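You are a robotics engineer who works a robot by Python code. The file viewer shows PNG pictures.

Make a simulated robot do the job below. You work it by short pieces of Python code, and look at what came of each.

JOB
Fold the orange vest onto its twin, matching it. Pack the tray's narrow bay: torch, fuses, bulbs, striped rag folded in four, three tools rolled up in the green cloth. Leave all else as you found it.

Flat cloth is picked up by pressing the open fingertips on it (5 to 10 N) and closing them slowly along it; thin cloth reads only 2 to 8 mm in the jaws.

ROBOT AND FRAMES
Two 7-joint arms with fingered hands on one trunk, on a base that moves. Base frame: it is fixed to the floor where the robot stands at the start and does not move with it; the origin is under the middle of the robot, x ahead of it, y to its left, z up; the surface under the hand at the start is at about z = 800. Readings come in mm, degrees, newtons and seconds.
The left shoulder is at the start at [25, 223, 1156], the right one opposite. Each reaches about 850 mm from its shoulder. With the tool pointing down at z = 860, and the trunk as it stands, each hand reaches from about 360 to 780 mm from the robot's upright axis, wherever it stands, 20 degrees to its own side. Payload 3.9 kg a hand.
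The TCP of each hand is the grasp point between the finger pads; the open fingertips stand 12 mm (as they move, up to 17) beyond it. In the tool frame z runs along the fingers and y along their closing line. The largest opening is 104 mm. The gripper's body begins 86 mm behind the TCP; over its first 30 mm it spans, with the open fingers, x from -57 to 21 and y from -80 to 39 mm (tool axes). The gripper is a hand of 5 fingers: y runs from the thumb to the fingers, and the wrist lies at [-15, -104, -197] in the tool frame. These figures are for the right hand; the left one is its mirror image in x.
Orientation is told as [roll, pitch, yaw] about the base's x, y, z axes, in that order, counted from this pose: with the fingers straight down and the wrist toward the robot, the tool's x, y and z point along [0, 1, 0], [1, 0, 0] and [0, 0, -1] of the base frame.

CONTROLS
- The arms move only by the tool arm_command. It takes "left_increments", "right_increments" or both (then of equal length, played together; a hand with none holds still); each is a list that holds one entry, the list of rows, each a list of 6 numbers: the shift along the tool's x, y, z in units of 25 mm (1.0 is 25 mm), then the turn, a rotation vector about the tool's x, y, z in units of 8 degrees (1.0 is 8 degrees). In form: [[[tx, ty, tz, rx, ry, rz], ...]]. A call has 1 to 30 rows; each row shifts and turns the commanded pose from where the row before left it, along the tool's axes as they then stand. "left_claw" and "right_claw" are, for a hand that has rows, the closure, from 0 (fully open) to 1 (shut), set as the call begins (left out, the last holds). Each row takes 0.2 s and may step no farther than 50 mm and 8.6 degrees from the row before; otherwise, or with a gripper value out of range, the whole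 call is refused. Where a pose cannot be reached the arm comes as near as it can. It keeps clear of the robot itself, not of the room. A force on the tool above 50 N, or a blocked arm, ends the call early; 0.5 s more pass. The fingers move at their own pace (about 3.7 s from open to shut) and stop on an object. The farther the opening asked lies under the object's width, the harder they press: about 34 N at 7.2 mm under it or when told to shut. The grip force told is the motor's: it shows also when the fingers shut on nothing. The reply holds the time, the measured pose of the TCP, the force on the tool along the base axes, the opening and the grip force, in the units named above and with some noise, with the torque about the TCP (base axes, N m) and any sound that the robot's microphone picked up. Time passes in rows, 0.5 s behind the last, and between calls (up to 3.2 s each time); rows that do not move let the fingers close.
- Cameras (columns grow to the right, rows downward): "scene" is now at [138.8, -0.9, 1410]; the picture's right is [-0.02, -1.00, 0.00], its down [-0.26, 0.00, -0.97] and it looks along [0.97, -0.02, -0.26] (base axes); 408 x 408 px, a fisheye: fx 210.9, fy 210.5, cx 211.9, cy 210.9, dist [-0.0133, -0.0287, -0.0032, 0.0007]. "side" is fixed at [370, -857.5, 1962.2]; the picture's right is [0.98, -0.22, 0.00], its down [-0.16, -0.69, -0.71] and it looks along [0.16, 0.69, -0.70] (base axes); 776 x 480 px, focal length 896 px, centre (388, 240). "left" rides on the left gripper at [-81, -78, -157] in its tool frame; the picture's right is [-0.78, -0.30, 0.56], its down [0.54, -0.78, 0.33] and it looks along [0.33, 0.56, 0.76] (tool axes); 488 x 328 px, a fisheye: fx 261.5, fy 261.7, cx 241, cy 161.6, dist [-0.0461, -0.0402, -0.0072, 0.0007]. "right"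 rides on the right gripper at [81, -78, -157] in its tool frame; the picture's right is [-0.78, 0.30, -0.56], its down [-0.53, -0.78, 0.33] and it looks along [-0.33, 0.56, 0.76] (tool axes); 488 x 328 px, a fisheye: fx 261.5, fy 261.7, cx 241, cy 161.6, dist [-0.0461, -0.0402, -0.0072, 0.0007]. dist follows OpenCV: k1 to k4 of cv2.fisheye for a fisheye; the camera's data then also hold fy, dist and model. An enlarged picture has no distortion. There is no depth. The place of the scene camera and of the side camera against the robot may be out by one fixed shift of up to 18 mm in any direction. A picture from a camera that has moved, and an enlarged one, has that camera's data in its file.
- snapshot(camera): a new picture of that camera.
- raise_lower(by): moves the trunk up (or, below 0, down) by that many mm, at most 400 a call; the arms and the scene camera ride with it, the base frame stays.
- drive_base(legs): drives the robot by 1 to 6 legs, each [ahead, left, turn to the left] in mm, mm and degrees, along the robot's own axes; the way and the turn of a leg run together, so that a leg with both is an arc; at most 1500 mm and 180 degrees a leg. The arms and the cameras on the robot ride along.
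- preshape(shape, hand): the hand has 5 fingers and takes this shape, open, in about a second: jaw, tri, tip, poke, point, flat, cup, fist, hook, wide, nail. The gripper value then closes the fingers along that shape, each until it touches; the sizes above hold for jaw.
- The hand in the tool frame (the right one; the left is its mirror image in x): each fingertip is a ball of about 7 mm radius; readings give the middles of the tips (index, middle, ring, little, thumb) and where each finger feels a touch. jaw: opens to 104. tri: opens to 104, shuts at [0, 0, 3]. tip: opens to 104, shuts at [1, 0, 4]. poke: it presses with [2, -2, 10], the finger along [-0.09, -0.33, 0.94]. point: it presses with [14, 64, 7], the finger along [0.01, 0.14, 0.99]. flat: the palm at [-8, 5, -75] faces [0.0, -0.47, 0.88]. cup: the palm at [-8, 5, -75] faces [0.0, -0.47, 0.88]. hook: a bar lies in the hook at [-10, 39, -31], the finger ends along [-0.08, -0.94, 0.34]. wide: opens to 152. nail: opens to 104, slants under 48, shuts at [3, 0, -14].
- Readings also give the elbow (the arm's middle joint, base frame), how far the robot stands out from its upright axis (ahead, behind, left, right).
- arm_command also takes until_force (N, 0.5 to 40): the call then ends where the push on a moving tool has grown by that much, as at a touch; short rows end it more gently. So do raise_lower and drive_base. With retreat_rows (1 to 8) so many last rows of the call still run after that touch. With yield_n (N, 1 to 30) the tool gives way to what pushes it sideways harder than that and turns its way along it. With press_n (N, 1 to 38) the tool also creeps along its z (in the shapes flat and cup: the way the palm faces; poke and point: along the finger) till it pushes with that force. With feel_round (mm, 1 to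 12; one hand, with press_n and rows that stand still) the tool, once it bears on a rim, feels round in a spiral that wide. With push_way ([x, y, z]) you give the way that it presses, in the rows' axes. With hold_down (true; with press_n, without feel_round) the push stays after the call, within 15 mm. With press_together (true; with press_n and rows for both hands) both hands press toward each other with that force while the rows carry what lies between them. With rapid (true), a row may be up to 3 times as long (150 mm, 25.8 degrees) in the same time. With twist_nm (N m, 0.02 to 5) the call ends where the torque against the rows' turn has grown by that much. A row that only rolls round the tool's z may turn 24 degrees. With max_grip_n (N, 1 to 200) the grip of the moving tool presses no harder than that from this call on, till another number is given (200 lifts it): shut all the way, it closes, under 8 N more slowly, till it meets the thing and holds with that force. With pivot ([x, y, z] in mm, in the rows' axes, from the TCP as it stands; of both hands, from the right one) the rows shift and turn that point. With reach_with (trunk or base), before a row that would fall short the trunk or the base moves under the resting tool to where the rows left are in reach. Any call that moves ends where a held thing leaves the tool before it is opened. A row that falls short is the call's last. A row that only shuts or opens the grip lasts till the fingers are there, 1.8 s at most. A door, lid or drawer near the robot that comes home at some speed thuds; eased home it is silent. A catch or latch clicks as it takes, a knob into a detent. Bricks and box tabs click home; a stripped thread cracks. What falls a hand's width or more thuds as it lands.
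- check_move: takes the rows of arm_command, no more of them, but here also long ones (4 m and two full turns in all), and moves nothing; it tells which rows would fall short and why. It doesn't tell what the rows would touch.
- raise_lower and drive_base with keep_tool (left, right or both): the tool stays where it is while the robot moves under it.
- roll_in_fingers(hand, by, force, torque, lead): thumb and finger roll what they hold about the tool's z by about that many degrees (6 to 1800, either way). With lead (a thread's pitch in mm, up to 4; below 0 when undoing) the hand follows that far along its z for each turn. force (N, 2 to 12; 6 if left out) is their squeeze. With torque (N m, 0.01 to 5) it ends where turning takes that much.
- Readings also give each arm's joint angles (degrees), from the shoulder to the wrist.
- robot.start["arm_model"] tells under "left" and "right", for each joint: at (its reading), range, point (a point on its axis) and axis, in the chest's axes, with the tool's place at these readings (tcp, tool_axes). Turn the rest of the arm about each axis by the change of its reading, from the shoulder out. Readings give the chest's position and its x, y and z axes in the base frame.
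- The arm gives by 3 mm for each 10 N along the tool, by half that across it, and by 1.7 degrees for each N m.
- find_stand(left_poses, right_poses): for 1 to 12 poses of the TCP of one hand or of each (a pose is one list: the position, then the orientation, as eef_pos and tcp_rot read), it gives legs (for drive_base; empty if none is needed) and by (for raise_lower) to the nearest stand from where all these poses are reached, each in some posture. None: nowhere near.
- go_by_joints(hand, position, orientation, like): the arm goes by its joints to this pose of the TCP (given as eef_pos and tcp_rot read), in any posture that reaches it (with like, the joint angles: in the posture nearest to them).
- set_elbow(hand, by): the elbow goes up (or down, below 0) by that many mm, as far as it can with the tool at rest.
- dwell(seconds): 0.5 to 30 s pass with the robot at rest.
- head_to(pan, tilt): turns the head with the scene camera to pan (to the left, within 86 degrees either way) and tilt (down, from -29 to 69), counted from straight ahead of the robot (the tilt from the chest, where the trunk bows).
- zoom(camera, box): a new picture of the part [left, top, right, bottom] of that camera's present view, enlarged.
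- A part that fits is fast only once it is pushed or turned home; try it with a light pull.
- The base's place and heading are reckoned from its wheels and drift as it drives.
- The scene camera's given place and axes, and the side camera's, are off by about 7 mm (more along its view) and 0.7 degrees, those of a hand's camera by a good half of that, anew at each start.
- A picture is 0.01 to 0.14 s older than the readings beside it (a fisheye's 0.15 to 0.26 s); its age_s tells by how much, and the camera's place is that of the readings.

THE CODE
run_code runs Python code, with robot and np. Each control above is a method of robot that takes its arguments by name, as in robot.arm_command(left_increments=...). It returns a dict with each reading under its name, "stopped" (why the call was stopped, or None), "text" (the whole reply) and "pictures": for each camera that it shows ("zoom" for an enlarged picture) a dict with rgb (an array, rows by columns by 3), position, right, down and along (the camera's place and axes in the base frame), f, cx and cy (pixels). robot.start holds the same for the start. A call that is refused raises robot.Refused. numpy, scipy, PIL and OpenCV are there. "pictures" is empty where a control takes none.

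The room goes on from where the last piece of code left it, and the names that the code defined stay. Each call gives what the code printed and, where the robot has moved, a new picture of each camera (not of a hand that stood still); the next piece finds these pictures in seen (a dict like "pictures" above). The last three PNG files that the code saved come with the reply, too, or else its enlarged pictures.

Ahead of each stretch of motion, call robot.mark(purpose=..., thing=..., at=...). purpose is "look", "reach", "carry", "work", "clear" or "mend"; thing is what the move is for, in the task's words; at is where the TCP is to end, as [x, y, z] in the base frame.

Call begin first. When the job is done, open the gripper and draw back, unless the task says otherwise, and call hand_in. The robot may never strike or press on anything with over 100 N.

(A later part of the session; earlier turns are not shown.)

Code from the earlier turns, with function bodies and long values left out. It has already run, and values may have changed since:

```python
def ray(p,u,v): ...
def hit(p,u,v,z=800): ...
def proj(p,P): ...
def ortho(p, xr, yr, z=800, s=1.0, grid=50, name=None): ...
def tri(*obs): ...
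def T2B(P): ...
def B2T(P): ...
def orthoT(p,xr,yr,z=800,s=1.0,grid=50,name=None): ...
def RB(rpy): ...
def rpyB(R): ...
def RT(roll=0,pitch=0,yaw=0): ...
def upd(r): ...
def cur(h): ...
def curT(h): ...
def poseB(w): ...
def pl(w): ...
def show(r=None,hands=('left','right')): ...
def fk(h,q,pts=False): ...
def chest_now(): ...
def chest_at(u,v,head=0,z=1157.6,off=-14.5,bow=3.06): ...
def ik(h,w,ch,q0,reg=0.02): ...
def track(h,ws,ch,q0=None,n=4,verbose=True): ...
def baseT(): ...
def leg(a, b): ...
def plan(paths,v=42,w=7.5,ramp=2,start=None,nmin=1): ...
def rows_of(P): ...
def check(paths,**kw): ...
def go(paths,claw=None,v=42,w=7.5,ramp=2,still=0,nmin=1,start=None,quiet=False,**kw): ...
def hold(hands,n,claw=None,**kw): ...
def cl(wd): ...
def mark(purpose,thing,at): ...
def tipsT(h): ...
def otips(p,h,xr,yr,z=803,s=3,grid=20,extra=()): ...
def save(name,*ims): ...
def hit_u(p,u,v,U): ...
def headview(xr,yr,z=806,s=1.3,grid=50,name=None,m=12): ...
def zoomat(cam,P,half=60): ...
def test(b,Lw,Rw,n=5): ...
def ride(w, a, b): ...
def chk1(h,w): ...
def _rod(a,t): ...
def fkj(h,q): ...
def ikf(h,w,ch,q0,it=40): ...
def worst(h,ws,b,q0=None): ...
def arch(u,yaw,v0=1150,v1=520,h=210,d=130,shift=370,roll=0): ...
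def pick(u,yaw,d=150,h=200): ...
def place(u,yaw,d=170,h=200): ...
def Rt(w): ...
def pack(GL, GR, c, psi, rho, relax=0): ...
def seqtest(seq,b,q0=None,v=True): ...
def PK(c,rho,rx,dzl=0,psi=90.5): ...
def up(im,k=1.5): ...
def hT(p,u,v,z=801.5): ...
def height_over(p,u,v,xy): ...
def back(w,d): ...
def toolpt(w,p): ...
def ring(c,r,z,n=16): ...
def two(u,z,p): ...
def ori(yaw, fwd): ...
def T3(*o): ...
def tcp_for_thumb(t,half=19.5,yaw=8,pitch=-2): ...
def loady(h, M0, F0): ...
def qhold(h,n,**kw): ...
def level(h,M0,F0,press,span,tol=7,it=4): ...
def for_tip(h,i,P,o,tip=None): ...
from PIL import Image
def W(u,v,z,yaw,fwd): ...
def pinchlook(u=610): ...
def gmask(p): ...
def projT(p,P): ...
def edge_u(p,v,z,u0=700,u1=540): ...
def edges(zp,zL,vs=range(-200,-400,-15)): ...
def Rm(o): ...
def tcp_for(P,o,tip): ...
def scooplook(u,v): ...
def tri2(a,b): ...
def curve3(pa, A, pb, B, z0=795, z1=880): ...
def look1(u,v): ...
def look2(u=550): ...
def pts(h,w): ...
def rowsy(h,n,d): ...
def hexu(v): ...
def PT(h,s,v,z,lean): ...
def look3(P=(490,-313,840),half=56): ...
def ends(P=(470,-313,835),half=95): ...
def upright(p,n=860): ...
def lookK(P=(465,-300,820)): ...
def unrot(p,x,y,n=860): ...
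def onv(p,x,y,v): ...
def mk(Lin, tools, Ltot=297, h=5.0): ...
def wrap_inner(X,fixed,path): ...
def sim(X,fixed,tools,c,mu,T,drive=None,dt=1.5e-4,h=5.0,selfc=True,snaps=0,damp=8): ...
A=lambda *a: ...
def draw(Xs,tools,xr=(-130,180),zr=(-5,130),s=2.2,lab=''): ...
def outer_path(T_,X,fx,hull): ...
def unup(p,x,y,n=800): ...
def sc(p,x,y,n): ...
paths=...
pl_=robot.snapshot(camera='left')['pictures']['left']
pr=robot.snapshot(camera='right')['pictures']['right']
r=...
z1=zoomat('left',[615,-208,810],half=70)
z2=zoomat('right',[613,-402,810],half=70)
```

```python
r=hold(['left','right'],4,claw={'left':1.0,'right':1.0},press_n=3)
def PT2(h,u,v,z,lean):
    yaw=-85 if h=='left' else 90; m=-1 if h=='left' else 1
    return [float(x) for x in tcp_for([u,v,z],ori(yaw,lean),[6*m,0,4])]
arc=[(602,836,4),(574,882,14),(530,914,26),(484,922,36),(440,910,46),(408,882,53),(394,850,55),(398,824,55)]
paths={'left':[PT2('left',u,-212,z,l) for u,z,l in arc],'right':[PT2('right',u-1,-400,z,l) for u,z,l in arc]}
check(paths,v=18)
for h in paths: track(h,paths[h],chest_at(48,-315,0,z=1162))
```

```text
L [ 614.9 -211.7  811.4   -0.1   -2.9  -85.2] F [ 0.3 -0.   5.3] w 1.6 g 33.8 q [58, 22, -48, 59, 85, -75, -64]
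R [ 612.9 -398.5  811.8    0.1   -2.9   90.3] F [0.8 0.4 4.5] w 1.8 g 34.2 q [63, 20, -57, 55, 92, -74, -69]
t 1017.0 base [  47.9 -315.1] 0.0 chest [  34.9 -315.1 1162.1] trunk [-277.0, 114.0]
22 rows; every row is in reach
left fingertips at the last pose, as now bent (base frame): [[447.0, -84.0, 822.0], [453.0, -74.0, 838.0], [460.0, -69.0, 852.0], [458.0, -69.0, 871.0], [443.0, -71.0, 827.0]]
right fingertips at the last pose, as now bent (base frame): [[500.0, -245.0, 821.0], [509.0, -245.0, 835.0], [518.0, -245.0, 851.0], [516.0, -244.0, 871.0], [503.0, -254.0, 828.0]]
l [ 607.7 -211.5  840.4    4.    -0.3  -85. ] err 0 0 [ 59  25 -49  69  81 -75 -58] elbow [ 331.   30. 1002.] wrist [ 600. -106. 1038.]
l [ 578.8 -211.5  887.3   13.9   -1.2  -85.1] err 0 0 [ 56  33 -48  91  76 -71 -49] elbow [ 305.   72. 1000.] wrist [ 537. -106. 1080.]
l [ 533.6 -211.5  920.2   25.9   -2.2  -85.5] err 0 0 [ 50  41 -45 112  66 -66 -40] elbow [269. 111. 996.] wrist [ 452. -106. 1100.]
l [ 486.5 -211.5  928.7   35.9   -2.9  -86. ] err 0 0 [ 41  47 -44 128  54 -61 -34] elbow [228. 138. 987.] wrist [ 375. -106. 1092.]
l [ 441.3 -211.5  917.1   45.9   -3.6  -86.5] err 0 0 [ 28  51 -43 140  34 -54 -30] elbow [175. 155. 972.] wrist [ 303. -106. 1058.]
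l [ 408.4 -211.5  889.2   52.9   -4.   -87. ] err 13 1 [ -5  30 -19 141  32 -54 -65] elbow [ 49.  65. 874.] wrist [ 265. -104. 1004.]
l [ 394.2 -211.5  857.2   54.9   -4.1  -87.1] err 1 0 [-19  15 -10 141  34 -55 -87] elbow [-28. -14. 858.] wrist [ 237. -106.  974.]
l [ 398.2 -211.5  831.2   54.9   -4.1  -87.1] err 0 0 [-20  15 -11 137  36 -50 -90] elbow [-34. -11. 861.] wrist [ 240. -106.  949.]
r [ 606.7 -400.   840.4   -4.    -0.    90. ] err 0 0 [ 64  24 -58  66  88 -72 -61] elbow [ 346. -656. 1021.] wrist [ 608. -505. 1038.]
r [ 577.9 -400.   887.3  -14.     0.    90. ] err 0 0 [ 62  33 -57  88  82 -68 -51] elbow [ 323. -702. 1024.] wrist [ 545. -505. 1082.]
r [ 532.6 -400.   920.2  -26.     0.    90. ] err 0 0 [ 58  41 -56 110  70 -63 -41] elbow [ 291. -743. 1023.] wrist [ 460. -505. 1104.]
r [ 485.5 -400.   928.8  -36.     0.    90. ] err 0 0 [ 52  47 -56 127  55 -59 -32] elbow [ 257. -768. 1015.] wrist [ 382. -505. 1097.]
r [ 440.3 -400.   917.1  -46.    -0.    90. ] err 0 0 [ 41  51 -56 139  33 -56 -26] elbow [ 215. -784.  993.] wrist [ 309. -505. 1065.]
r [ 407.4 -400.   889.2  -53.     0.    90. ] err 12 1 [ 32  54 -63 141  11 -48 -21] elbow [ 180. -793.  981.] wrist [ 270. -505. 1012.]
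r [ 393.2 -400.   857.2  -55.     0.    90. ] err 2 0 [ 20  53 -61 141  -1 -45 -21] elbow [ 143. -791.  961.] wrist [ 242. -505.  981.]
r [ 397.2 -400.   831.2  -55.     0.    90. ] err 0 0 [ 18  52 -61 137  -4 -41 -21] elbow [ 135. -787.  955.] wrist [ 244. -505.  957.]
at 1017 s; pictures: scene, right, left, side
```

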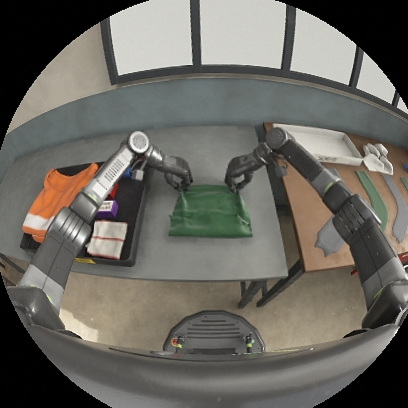

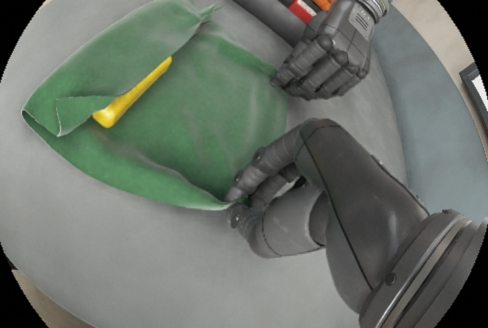

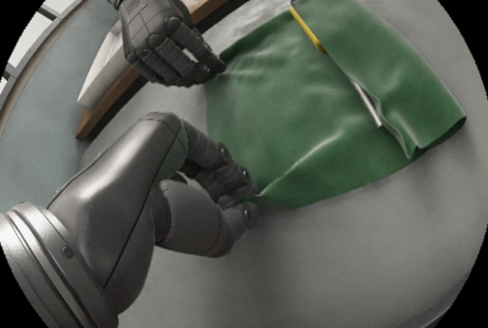

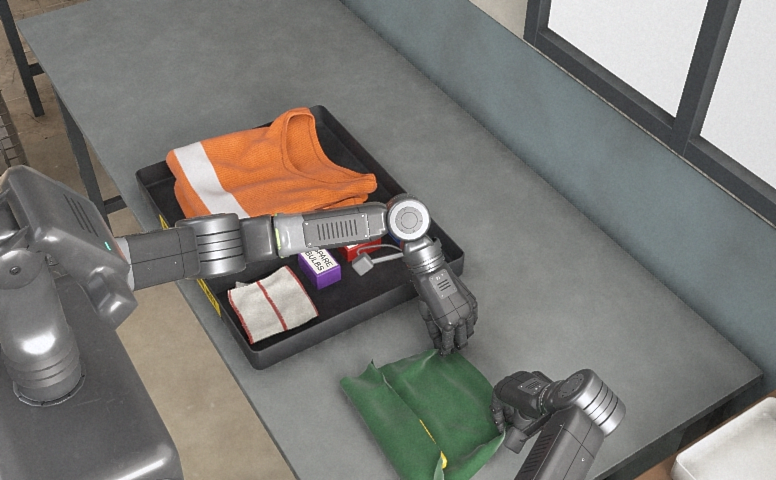

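```python
mark('work','green cloth, long flap over the bundle',[398,-212,830])
arc=[(602,836,4),(574,882,12),(530,914,22),(484,922,31)]
paths={'left':[PT2('left',u,-211,z,l) for u,z,l in arc],'right':[PT2('right',u-1,-401,z,l) for u,z,l in arc]}
r=go(paths,v=16,still=1)
look3((480,-313,860),half=52)
```

```text
L [ 485.6 -210.   926.4   31.1   -2.4  -85.6] F [ 0.2 -1.2 -0.3] w 0.0 g 34.2 q [44, 47, -45, 126, 58, -64, -33]
R [ 485.1 -400.6  927.1  -31.     0.1   89.8] F [-0.   0.2 -0.4] w 1.6 g 33.9 q [55, 47, -57, 124, 61, -61, -32]
t 1020.3 base [  47.9 -315.1] 0.0 chest [  33.8 -315.1 1162.6] trunk [-277.0, 114.0]
at 1022 s; pictures: scene, right, left, side, o1.png, o2.png, o3.png
```

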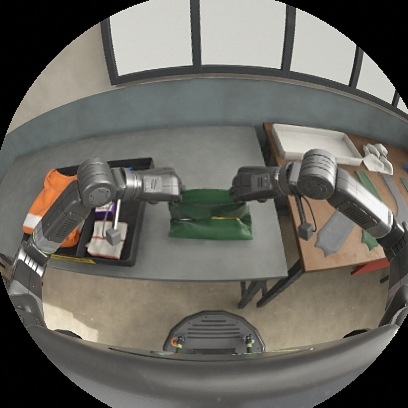

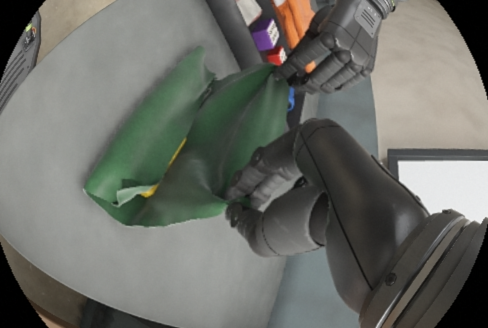

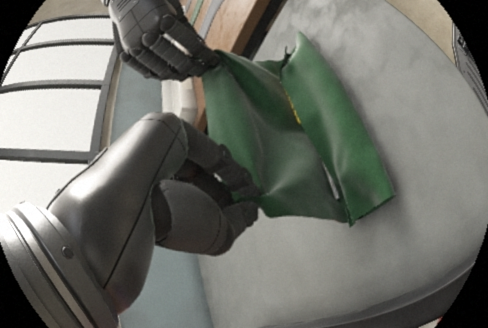

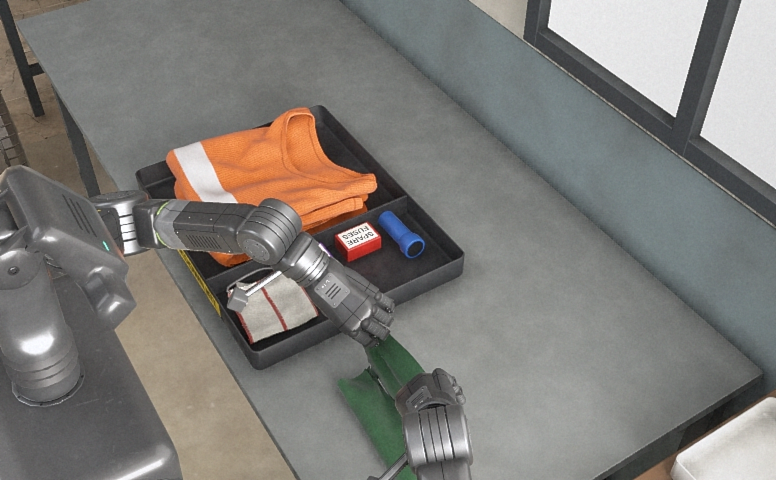

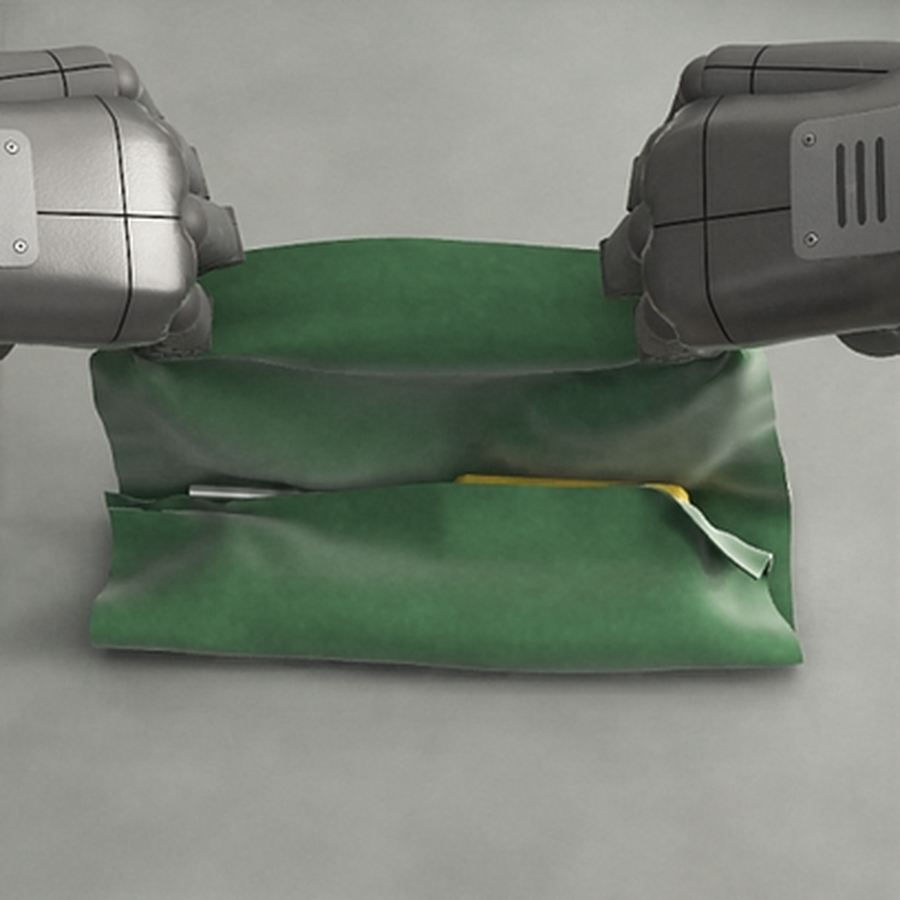

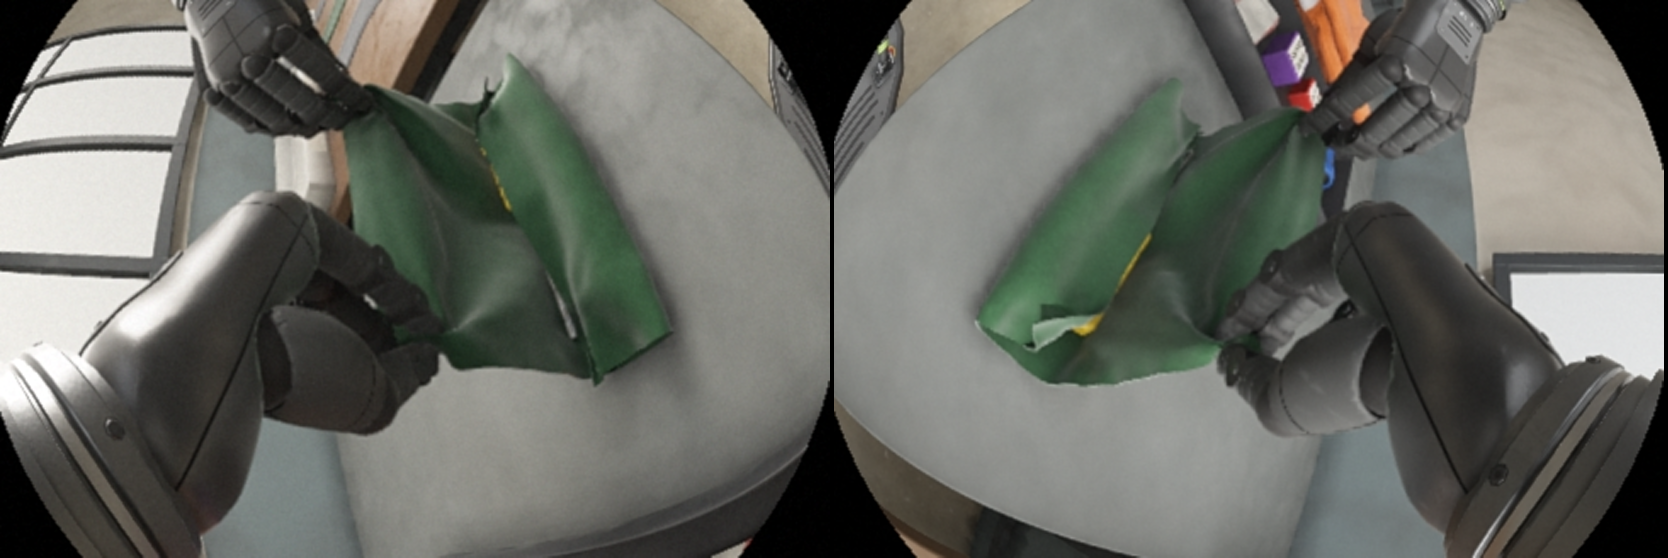

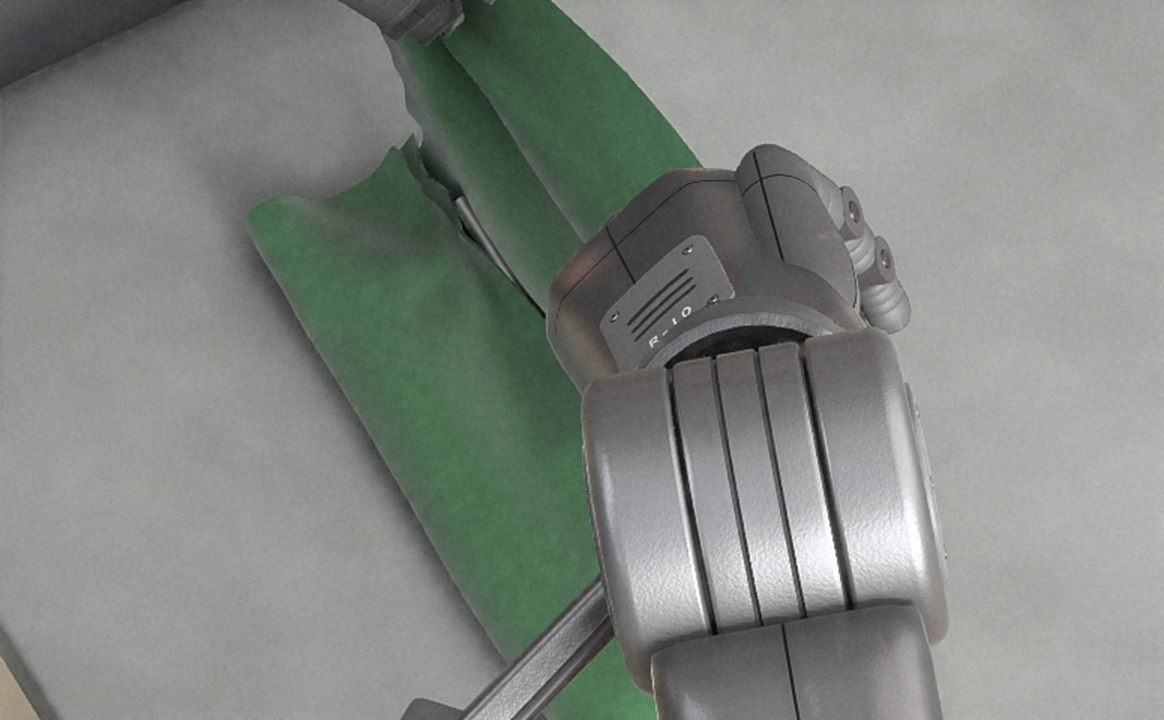

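```python
arc=[(442,910,38),(410,882,44),(396,850,48),(398,828,50)]
paths={'left':[PT2('left',u,-211,z,l) for u,z,l in arc],'right':[PT2('right',u-1,-401,z,l) for u,z,l in arc]}
r=go(paths,v=13,still=1)
look3((440,-313,830),half=52)
```

```text
L [ 399.5 -210.2  834.8   49.7   -4.   -86.9] F [ 0.3 -1.2 -0.2] w 0.0 g 33.5 q [8, 53, -47, 138, 9, -39, -27]
R [ 398.9 -401.7  834.6  -50.1    0.    90. ] F [ 0.1  0.6 -0.1] w 1.6 g 33.4 q [22, 53, -62, 138, 6, -44, -22]
t 1025.9 base [  47.9 -315.1] 0.0 chest [  32.3 -315.1 1162.6] trunk [-277.0, 114.0]
at 1026 s; pictures: scene, right, left, side, o1.png, o2.png, o3.png
```

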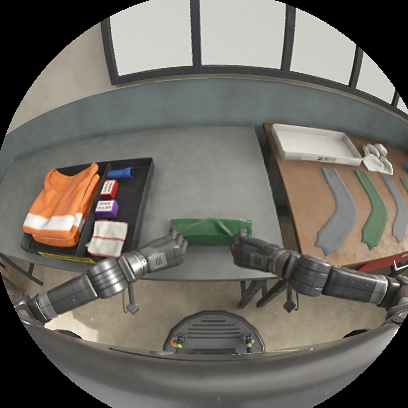

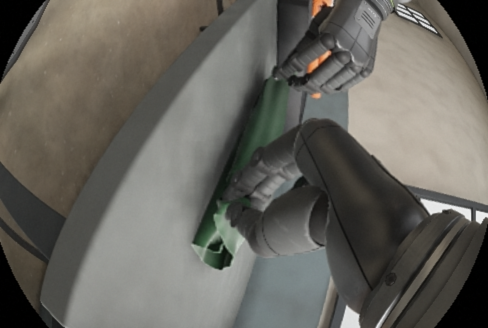

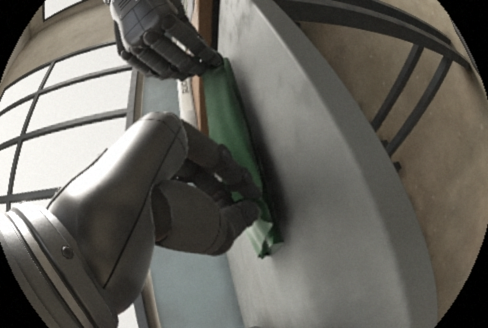

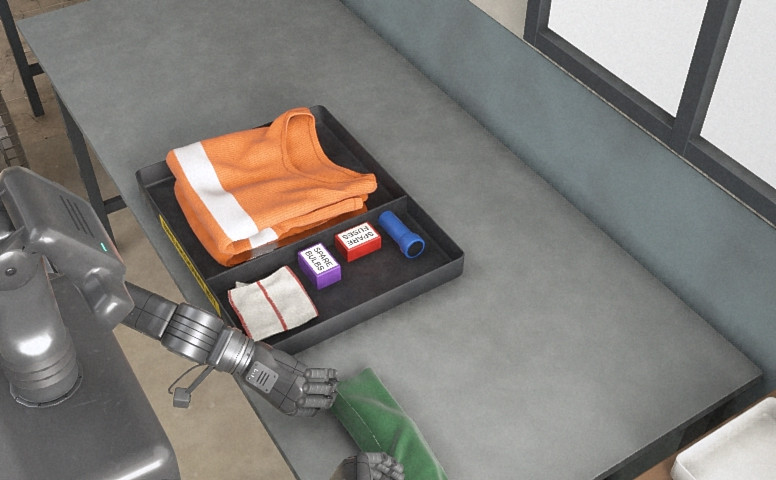

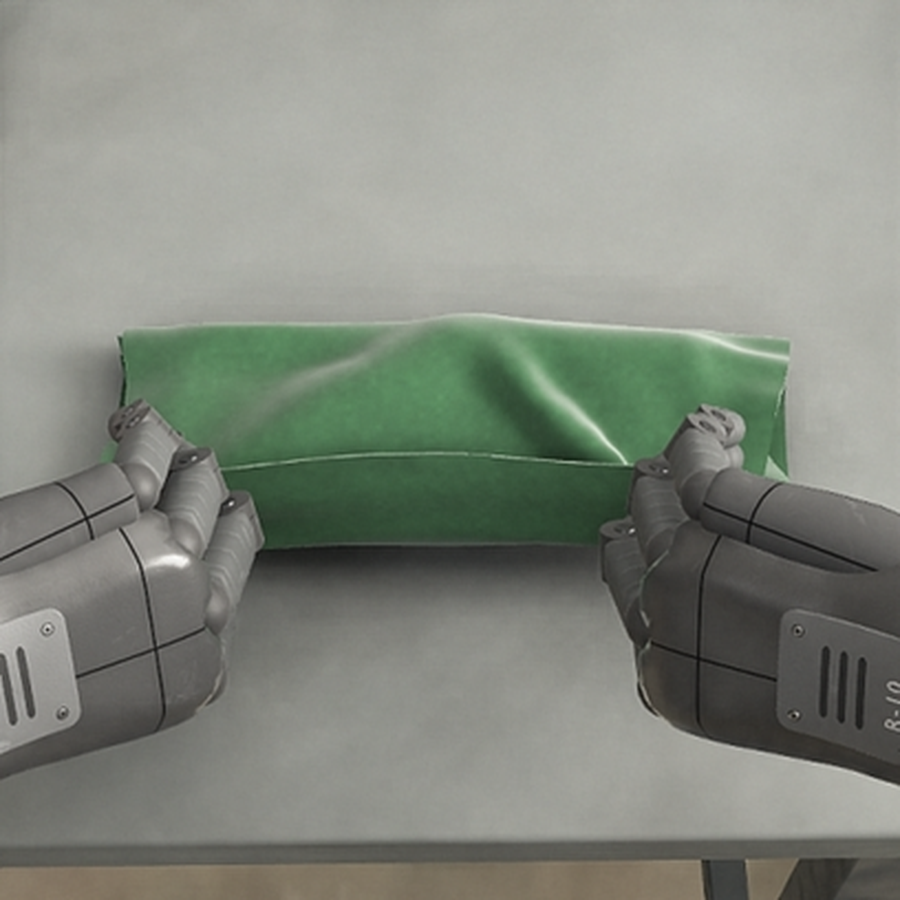

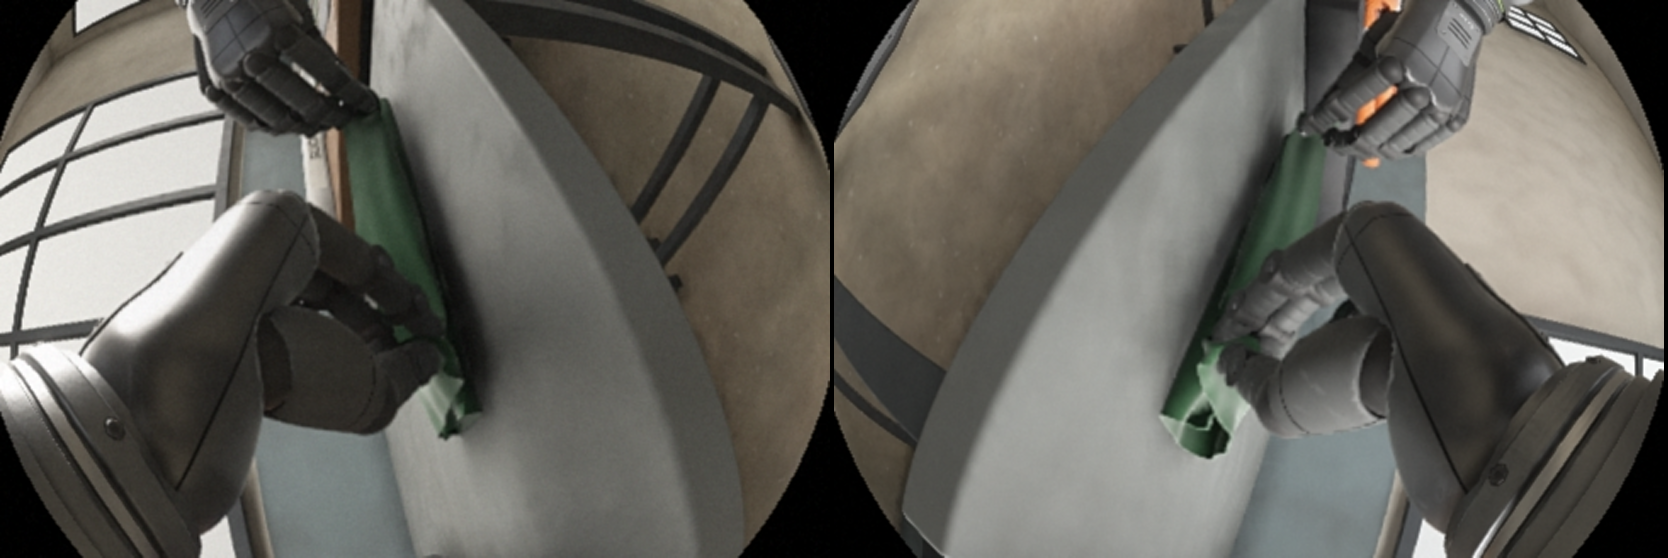

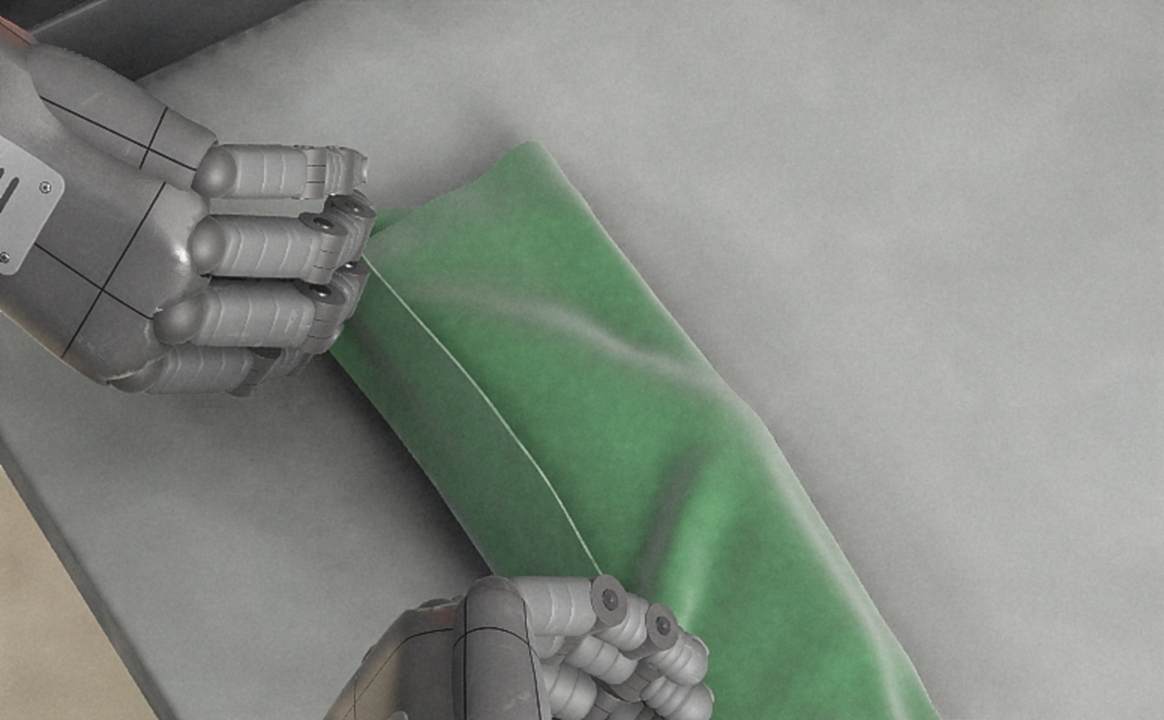

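```python
paths={'left':[PT2('left',402,-211,818,50)],'right':[PT2('right',401,-401,818,50)]}
r=go(paths,v=5,ramp=0)
mark('clear','green cloth, long flap',[372,-430,850])
r=hold(['right'],3,claw={'right':cl(24)})
r=go({'right':[PT2('right',388,-412,822,48),PT2('right',374,-436,848,40)]},v=9,ramp=1,still=1)
look3((440,-313,830),half=52)
```

```text
L [ 402.3 -210.3  825.3   50.2   -3.5  -86.9] F [-0.2 -1.2  0.4] w 0.0 g 34.6 q [7, 52, -47, 136, 8, -38, -28]
R [ 401.7 -401.2  825.1  -50.1    0.    90. ] F [ 0.2  0.3 -0.1] w 1.6 g 34.0 q [21, 52, -62, 136, 5, -42, -22]
t 1026.8 base [  47.9 -315.1] 0.0 chest [  32.3 -315.1 1162.6] trunk [-277.0, 114.0]
R [ 401.6 -401.4  825.3  -50.2   -0.    90. ] F [-0.  -0.6 -0.2] w 23.5 g 0.1 q [21, 52, -62, 136, 5, -42, -22]
t 1028.2 base [  47.9 -315.1] 0.0 chest [  32.2 -315.2 1162.6] trunk [-277.0, 114.0]
R [ 375.9 -435.5  855.   -40.1   -0.1   90. ] F [-0.1 -0.8  0. ] w 23.5 g 0.1 q [29, 63, -61, 143, 25, -45, -22]
t 1030.4 base [  47.9 -315.1] 0.0 chest [  32.2 -315.4 1162.6] trunk [-277.0, 114.0]
at 1030 s; pictures: scene, right, left, side, o1.png, o2.png, o3.png
```

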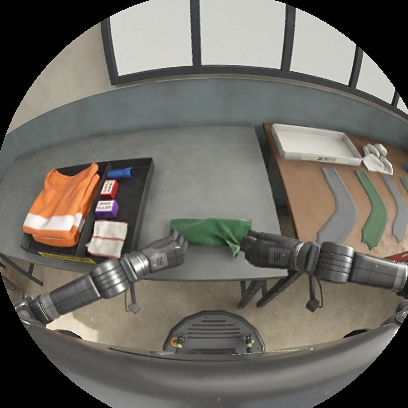

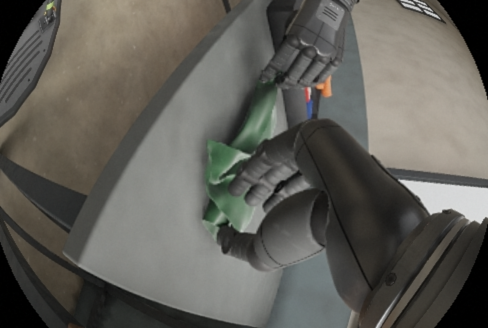

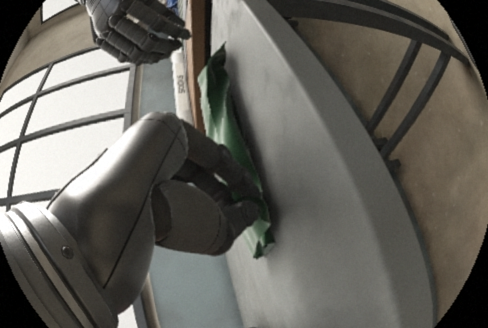

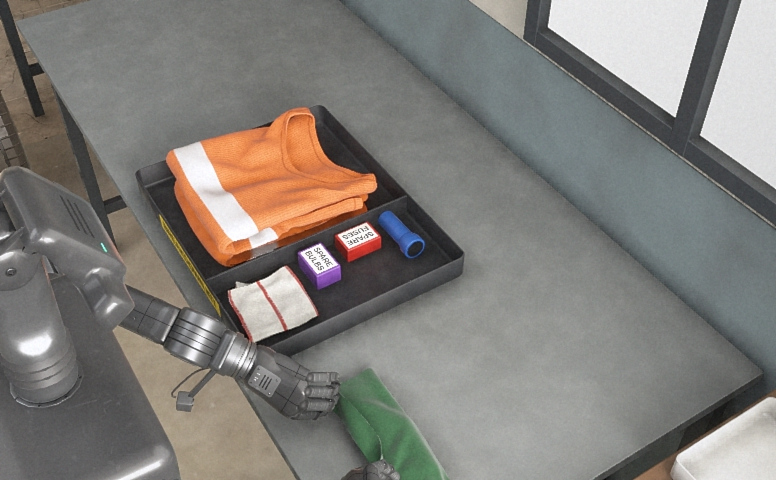

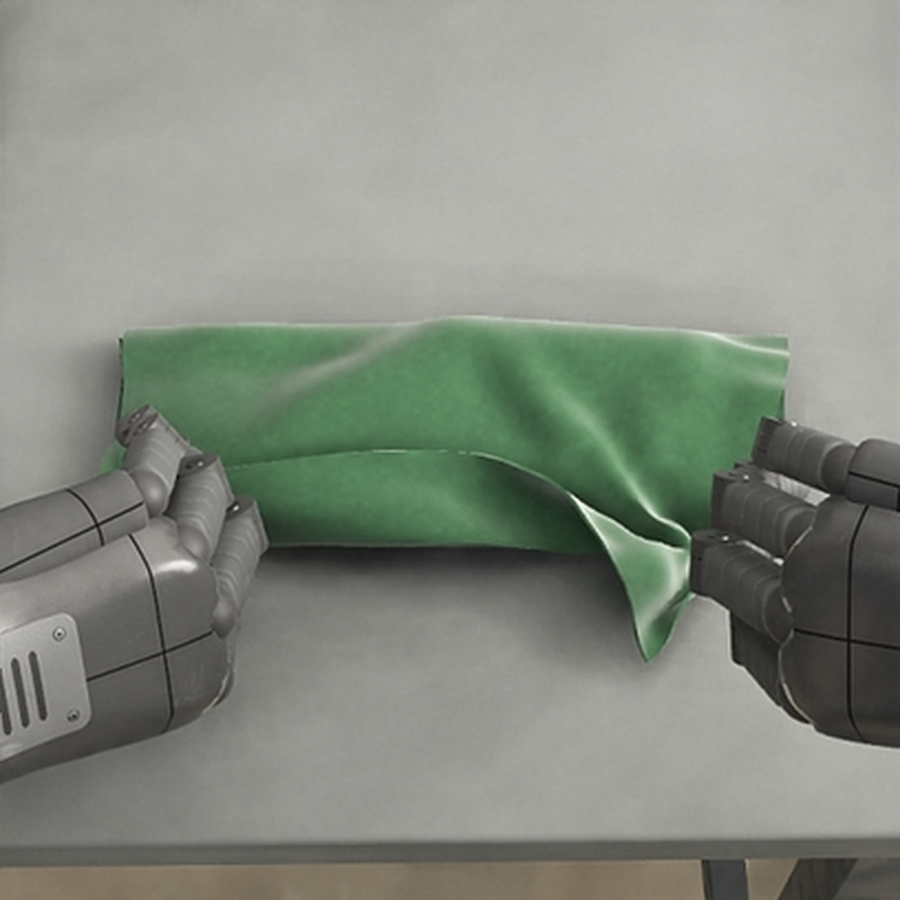

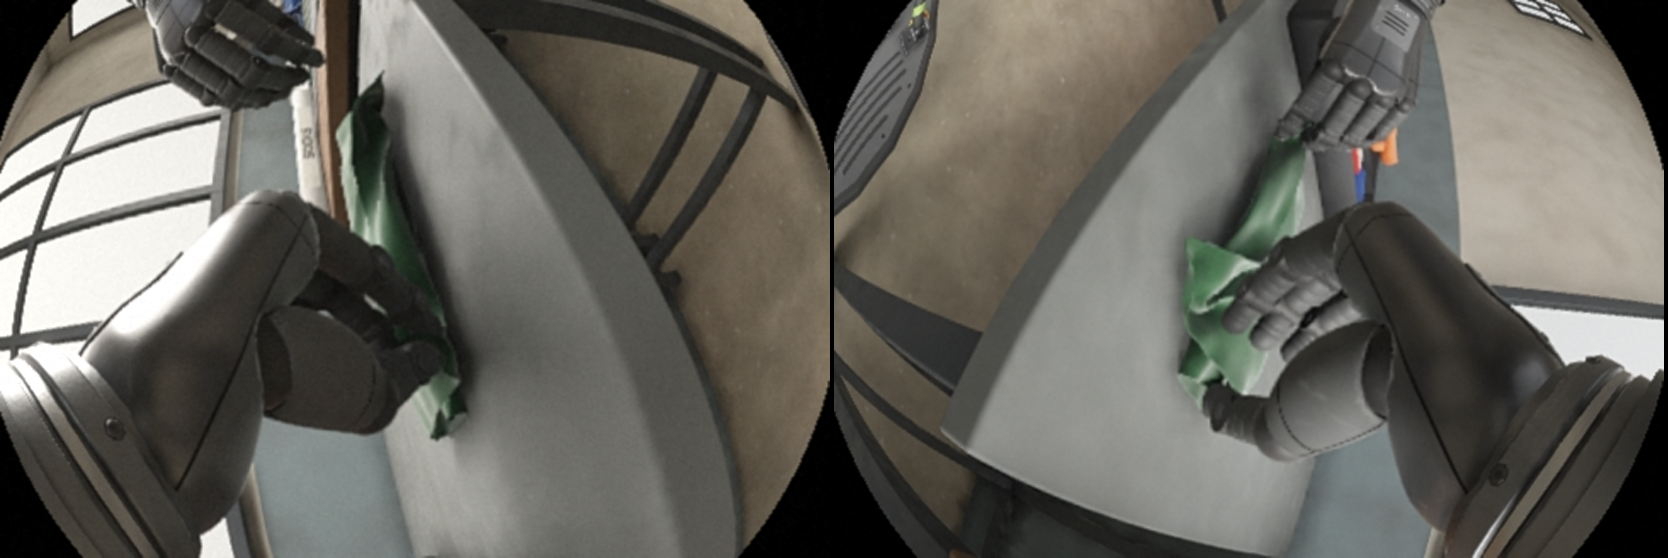

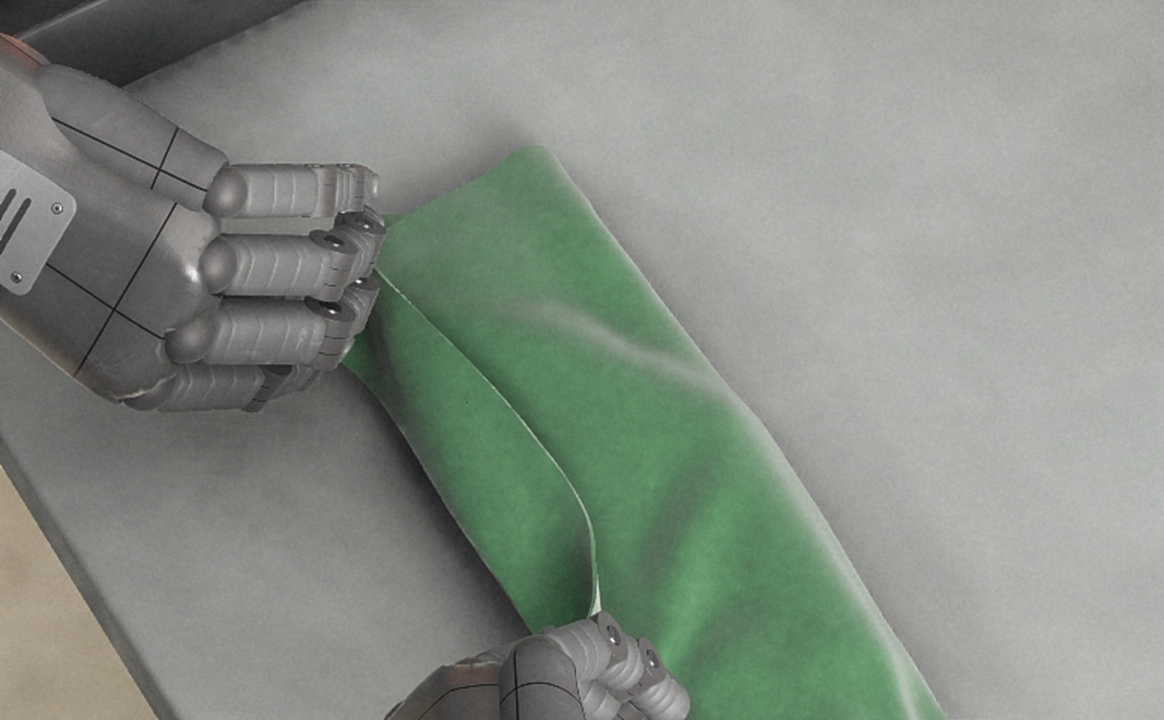

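```python
mark('clear','green cloth, long flap',[378,-180,862])
r=hold(['left'],3,claw={'left':cl(24)})
r=go({'left':[PT2('left',388,-200,822,48),PT2('left',378,-182,852,36)],
      'right':[PT2('right',385,-460,862,30),PT2('right',410,-480,870,14)]},v=11,ramp=1,still=2)
look3((440,-313,830),half=52)
```

```text
L [ 402.4 -210.3  825.6   50.2   -3.5  -86.9] F [-0.  -0.3  0.5] w 24.6 g 0.0 q [7, 52, -47, 136, 8, -38, -28]
t 1031.8 base [  47.9 -315.1] 0.0 chest [  32.2 -315.4 1162.6] trunk [-277.0, 114.0]
L [ 380.4 -181.3  858.8   35.8   -3.   -85.7] F [ 0.3 -0.1  0.2] w 24.6 g 0.0 q [18, 63, -46, 143, 34, -46, -25]
R [ 415.2 -479.7  876.   -14.1    0.1   90.3] F [-0.2 -0.3  0.1] w 23.5 g 0.1 q [51, 64, -60, 125, 83, -56, -42]
t 1034.0 base [  47.9 -315.1] 0.0 chest [  32.7 -315.3 1162.6] trunk [-277.0, 114.0]
at 1034 s; pictures: scene, right, left, side, o1.png, o2.png, o3.png
```

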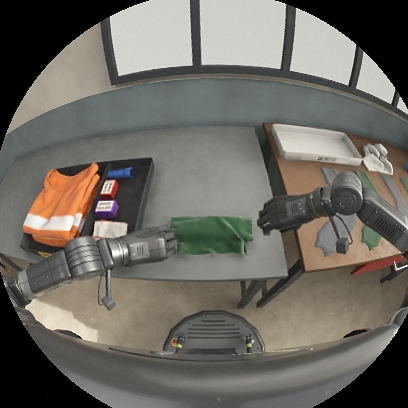

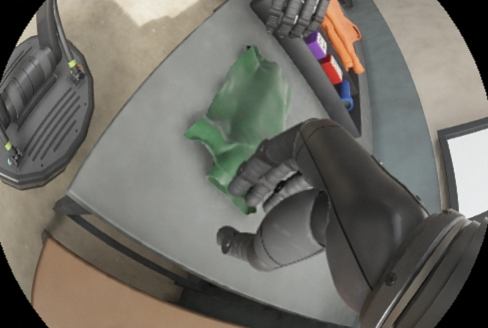

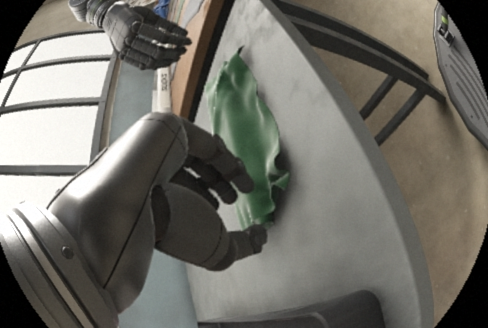

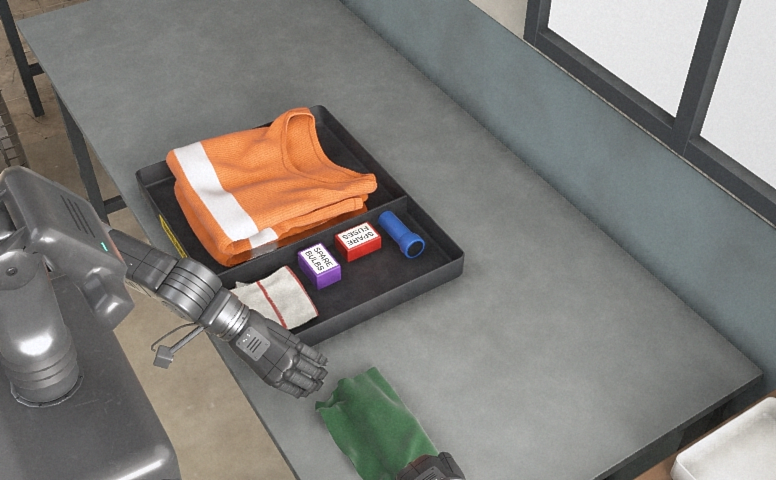

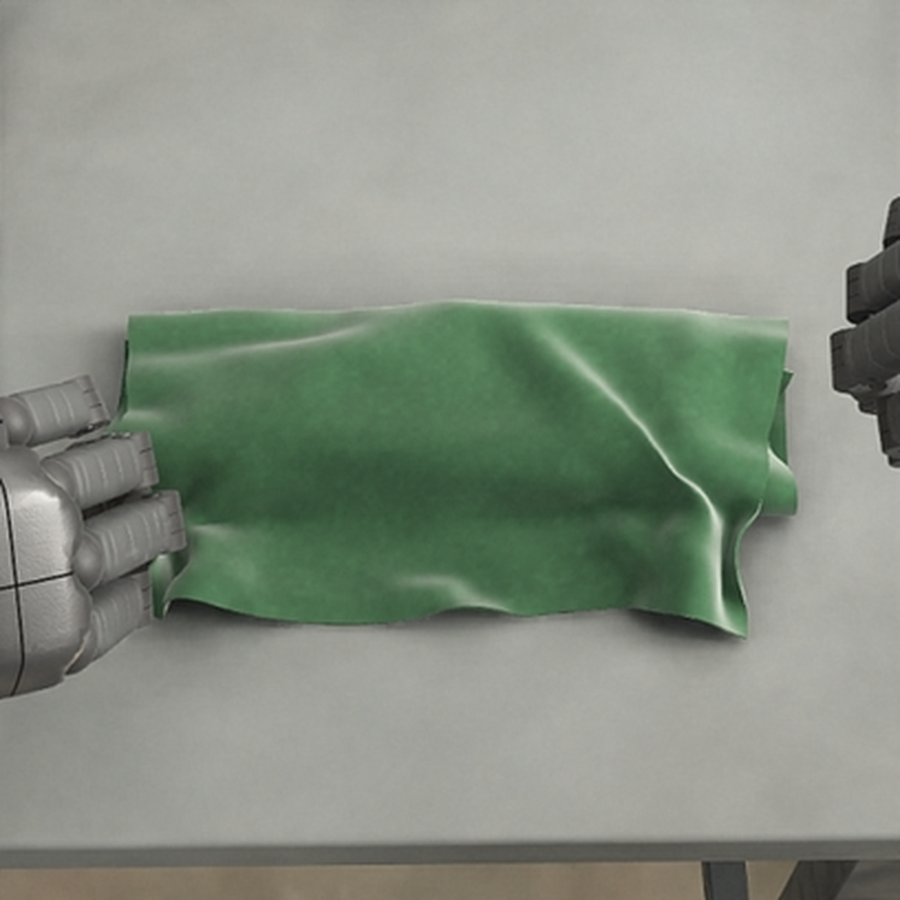

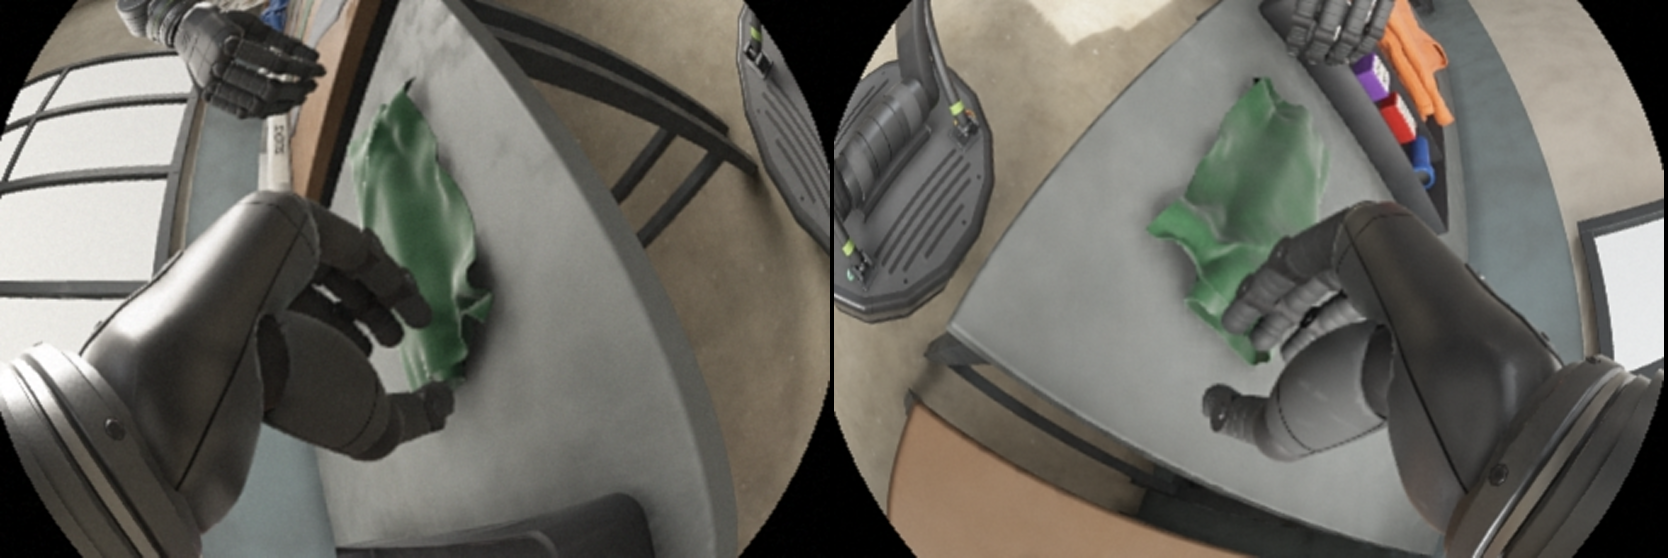

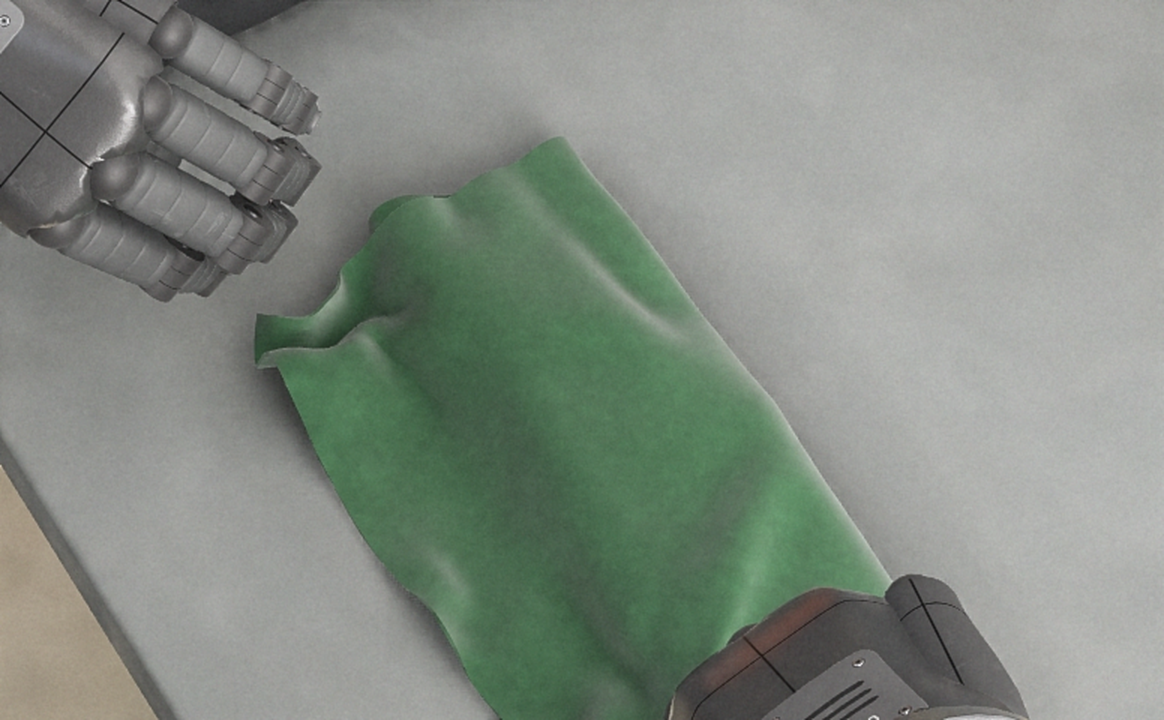

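```python
zp=zoomat('scene',[440,-313,820],half=52)
zs=zoomat('side',[440,-290,820],half=70)
Image.fromarray(np.vstack([orthoT(zp,(360,520),(-450,-160),z=803,s=3,grid=10),orthoT(zp,(360,520),(-450,-160),z=825,s=3,grid=10)])).save('o1.png')
zb=zoomat('side',[560,0,820],half=110)
Image.fromarray(orthoT(zb,(320,780),(-130,130),z=805,s=2,grid=20)).save('o2.png')
zr=zoomat('right',[450,-400,820],half=70)
Image.fromarray(upright(zr,800)).save('o3.png')
```

```text
at 1034 s; pictures: o1.png, o2.png, o3.png
```

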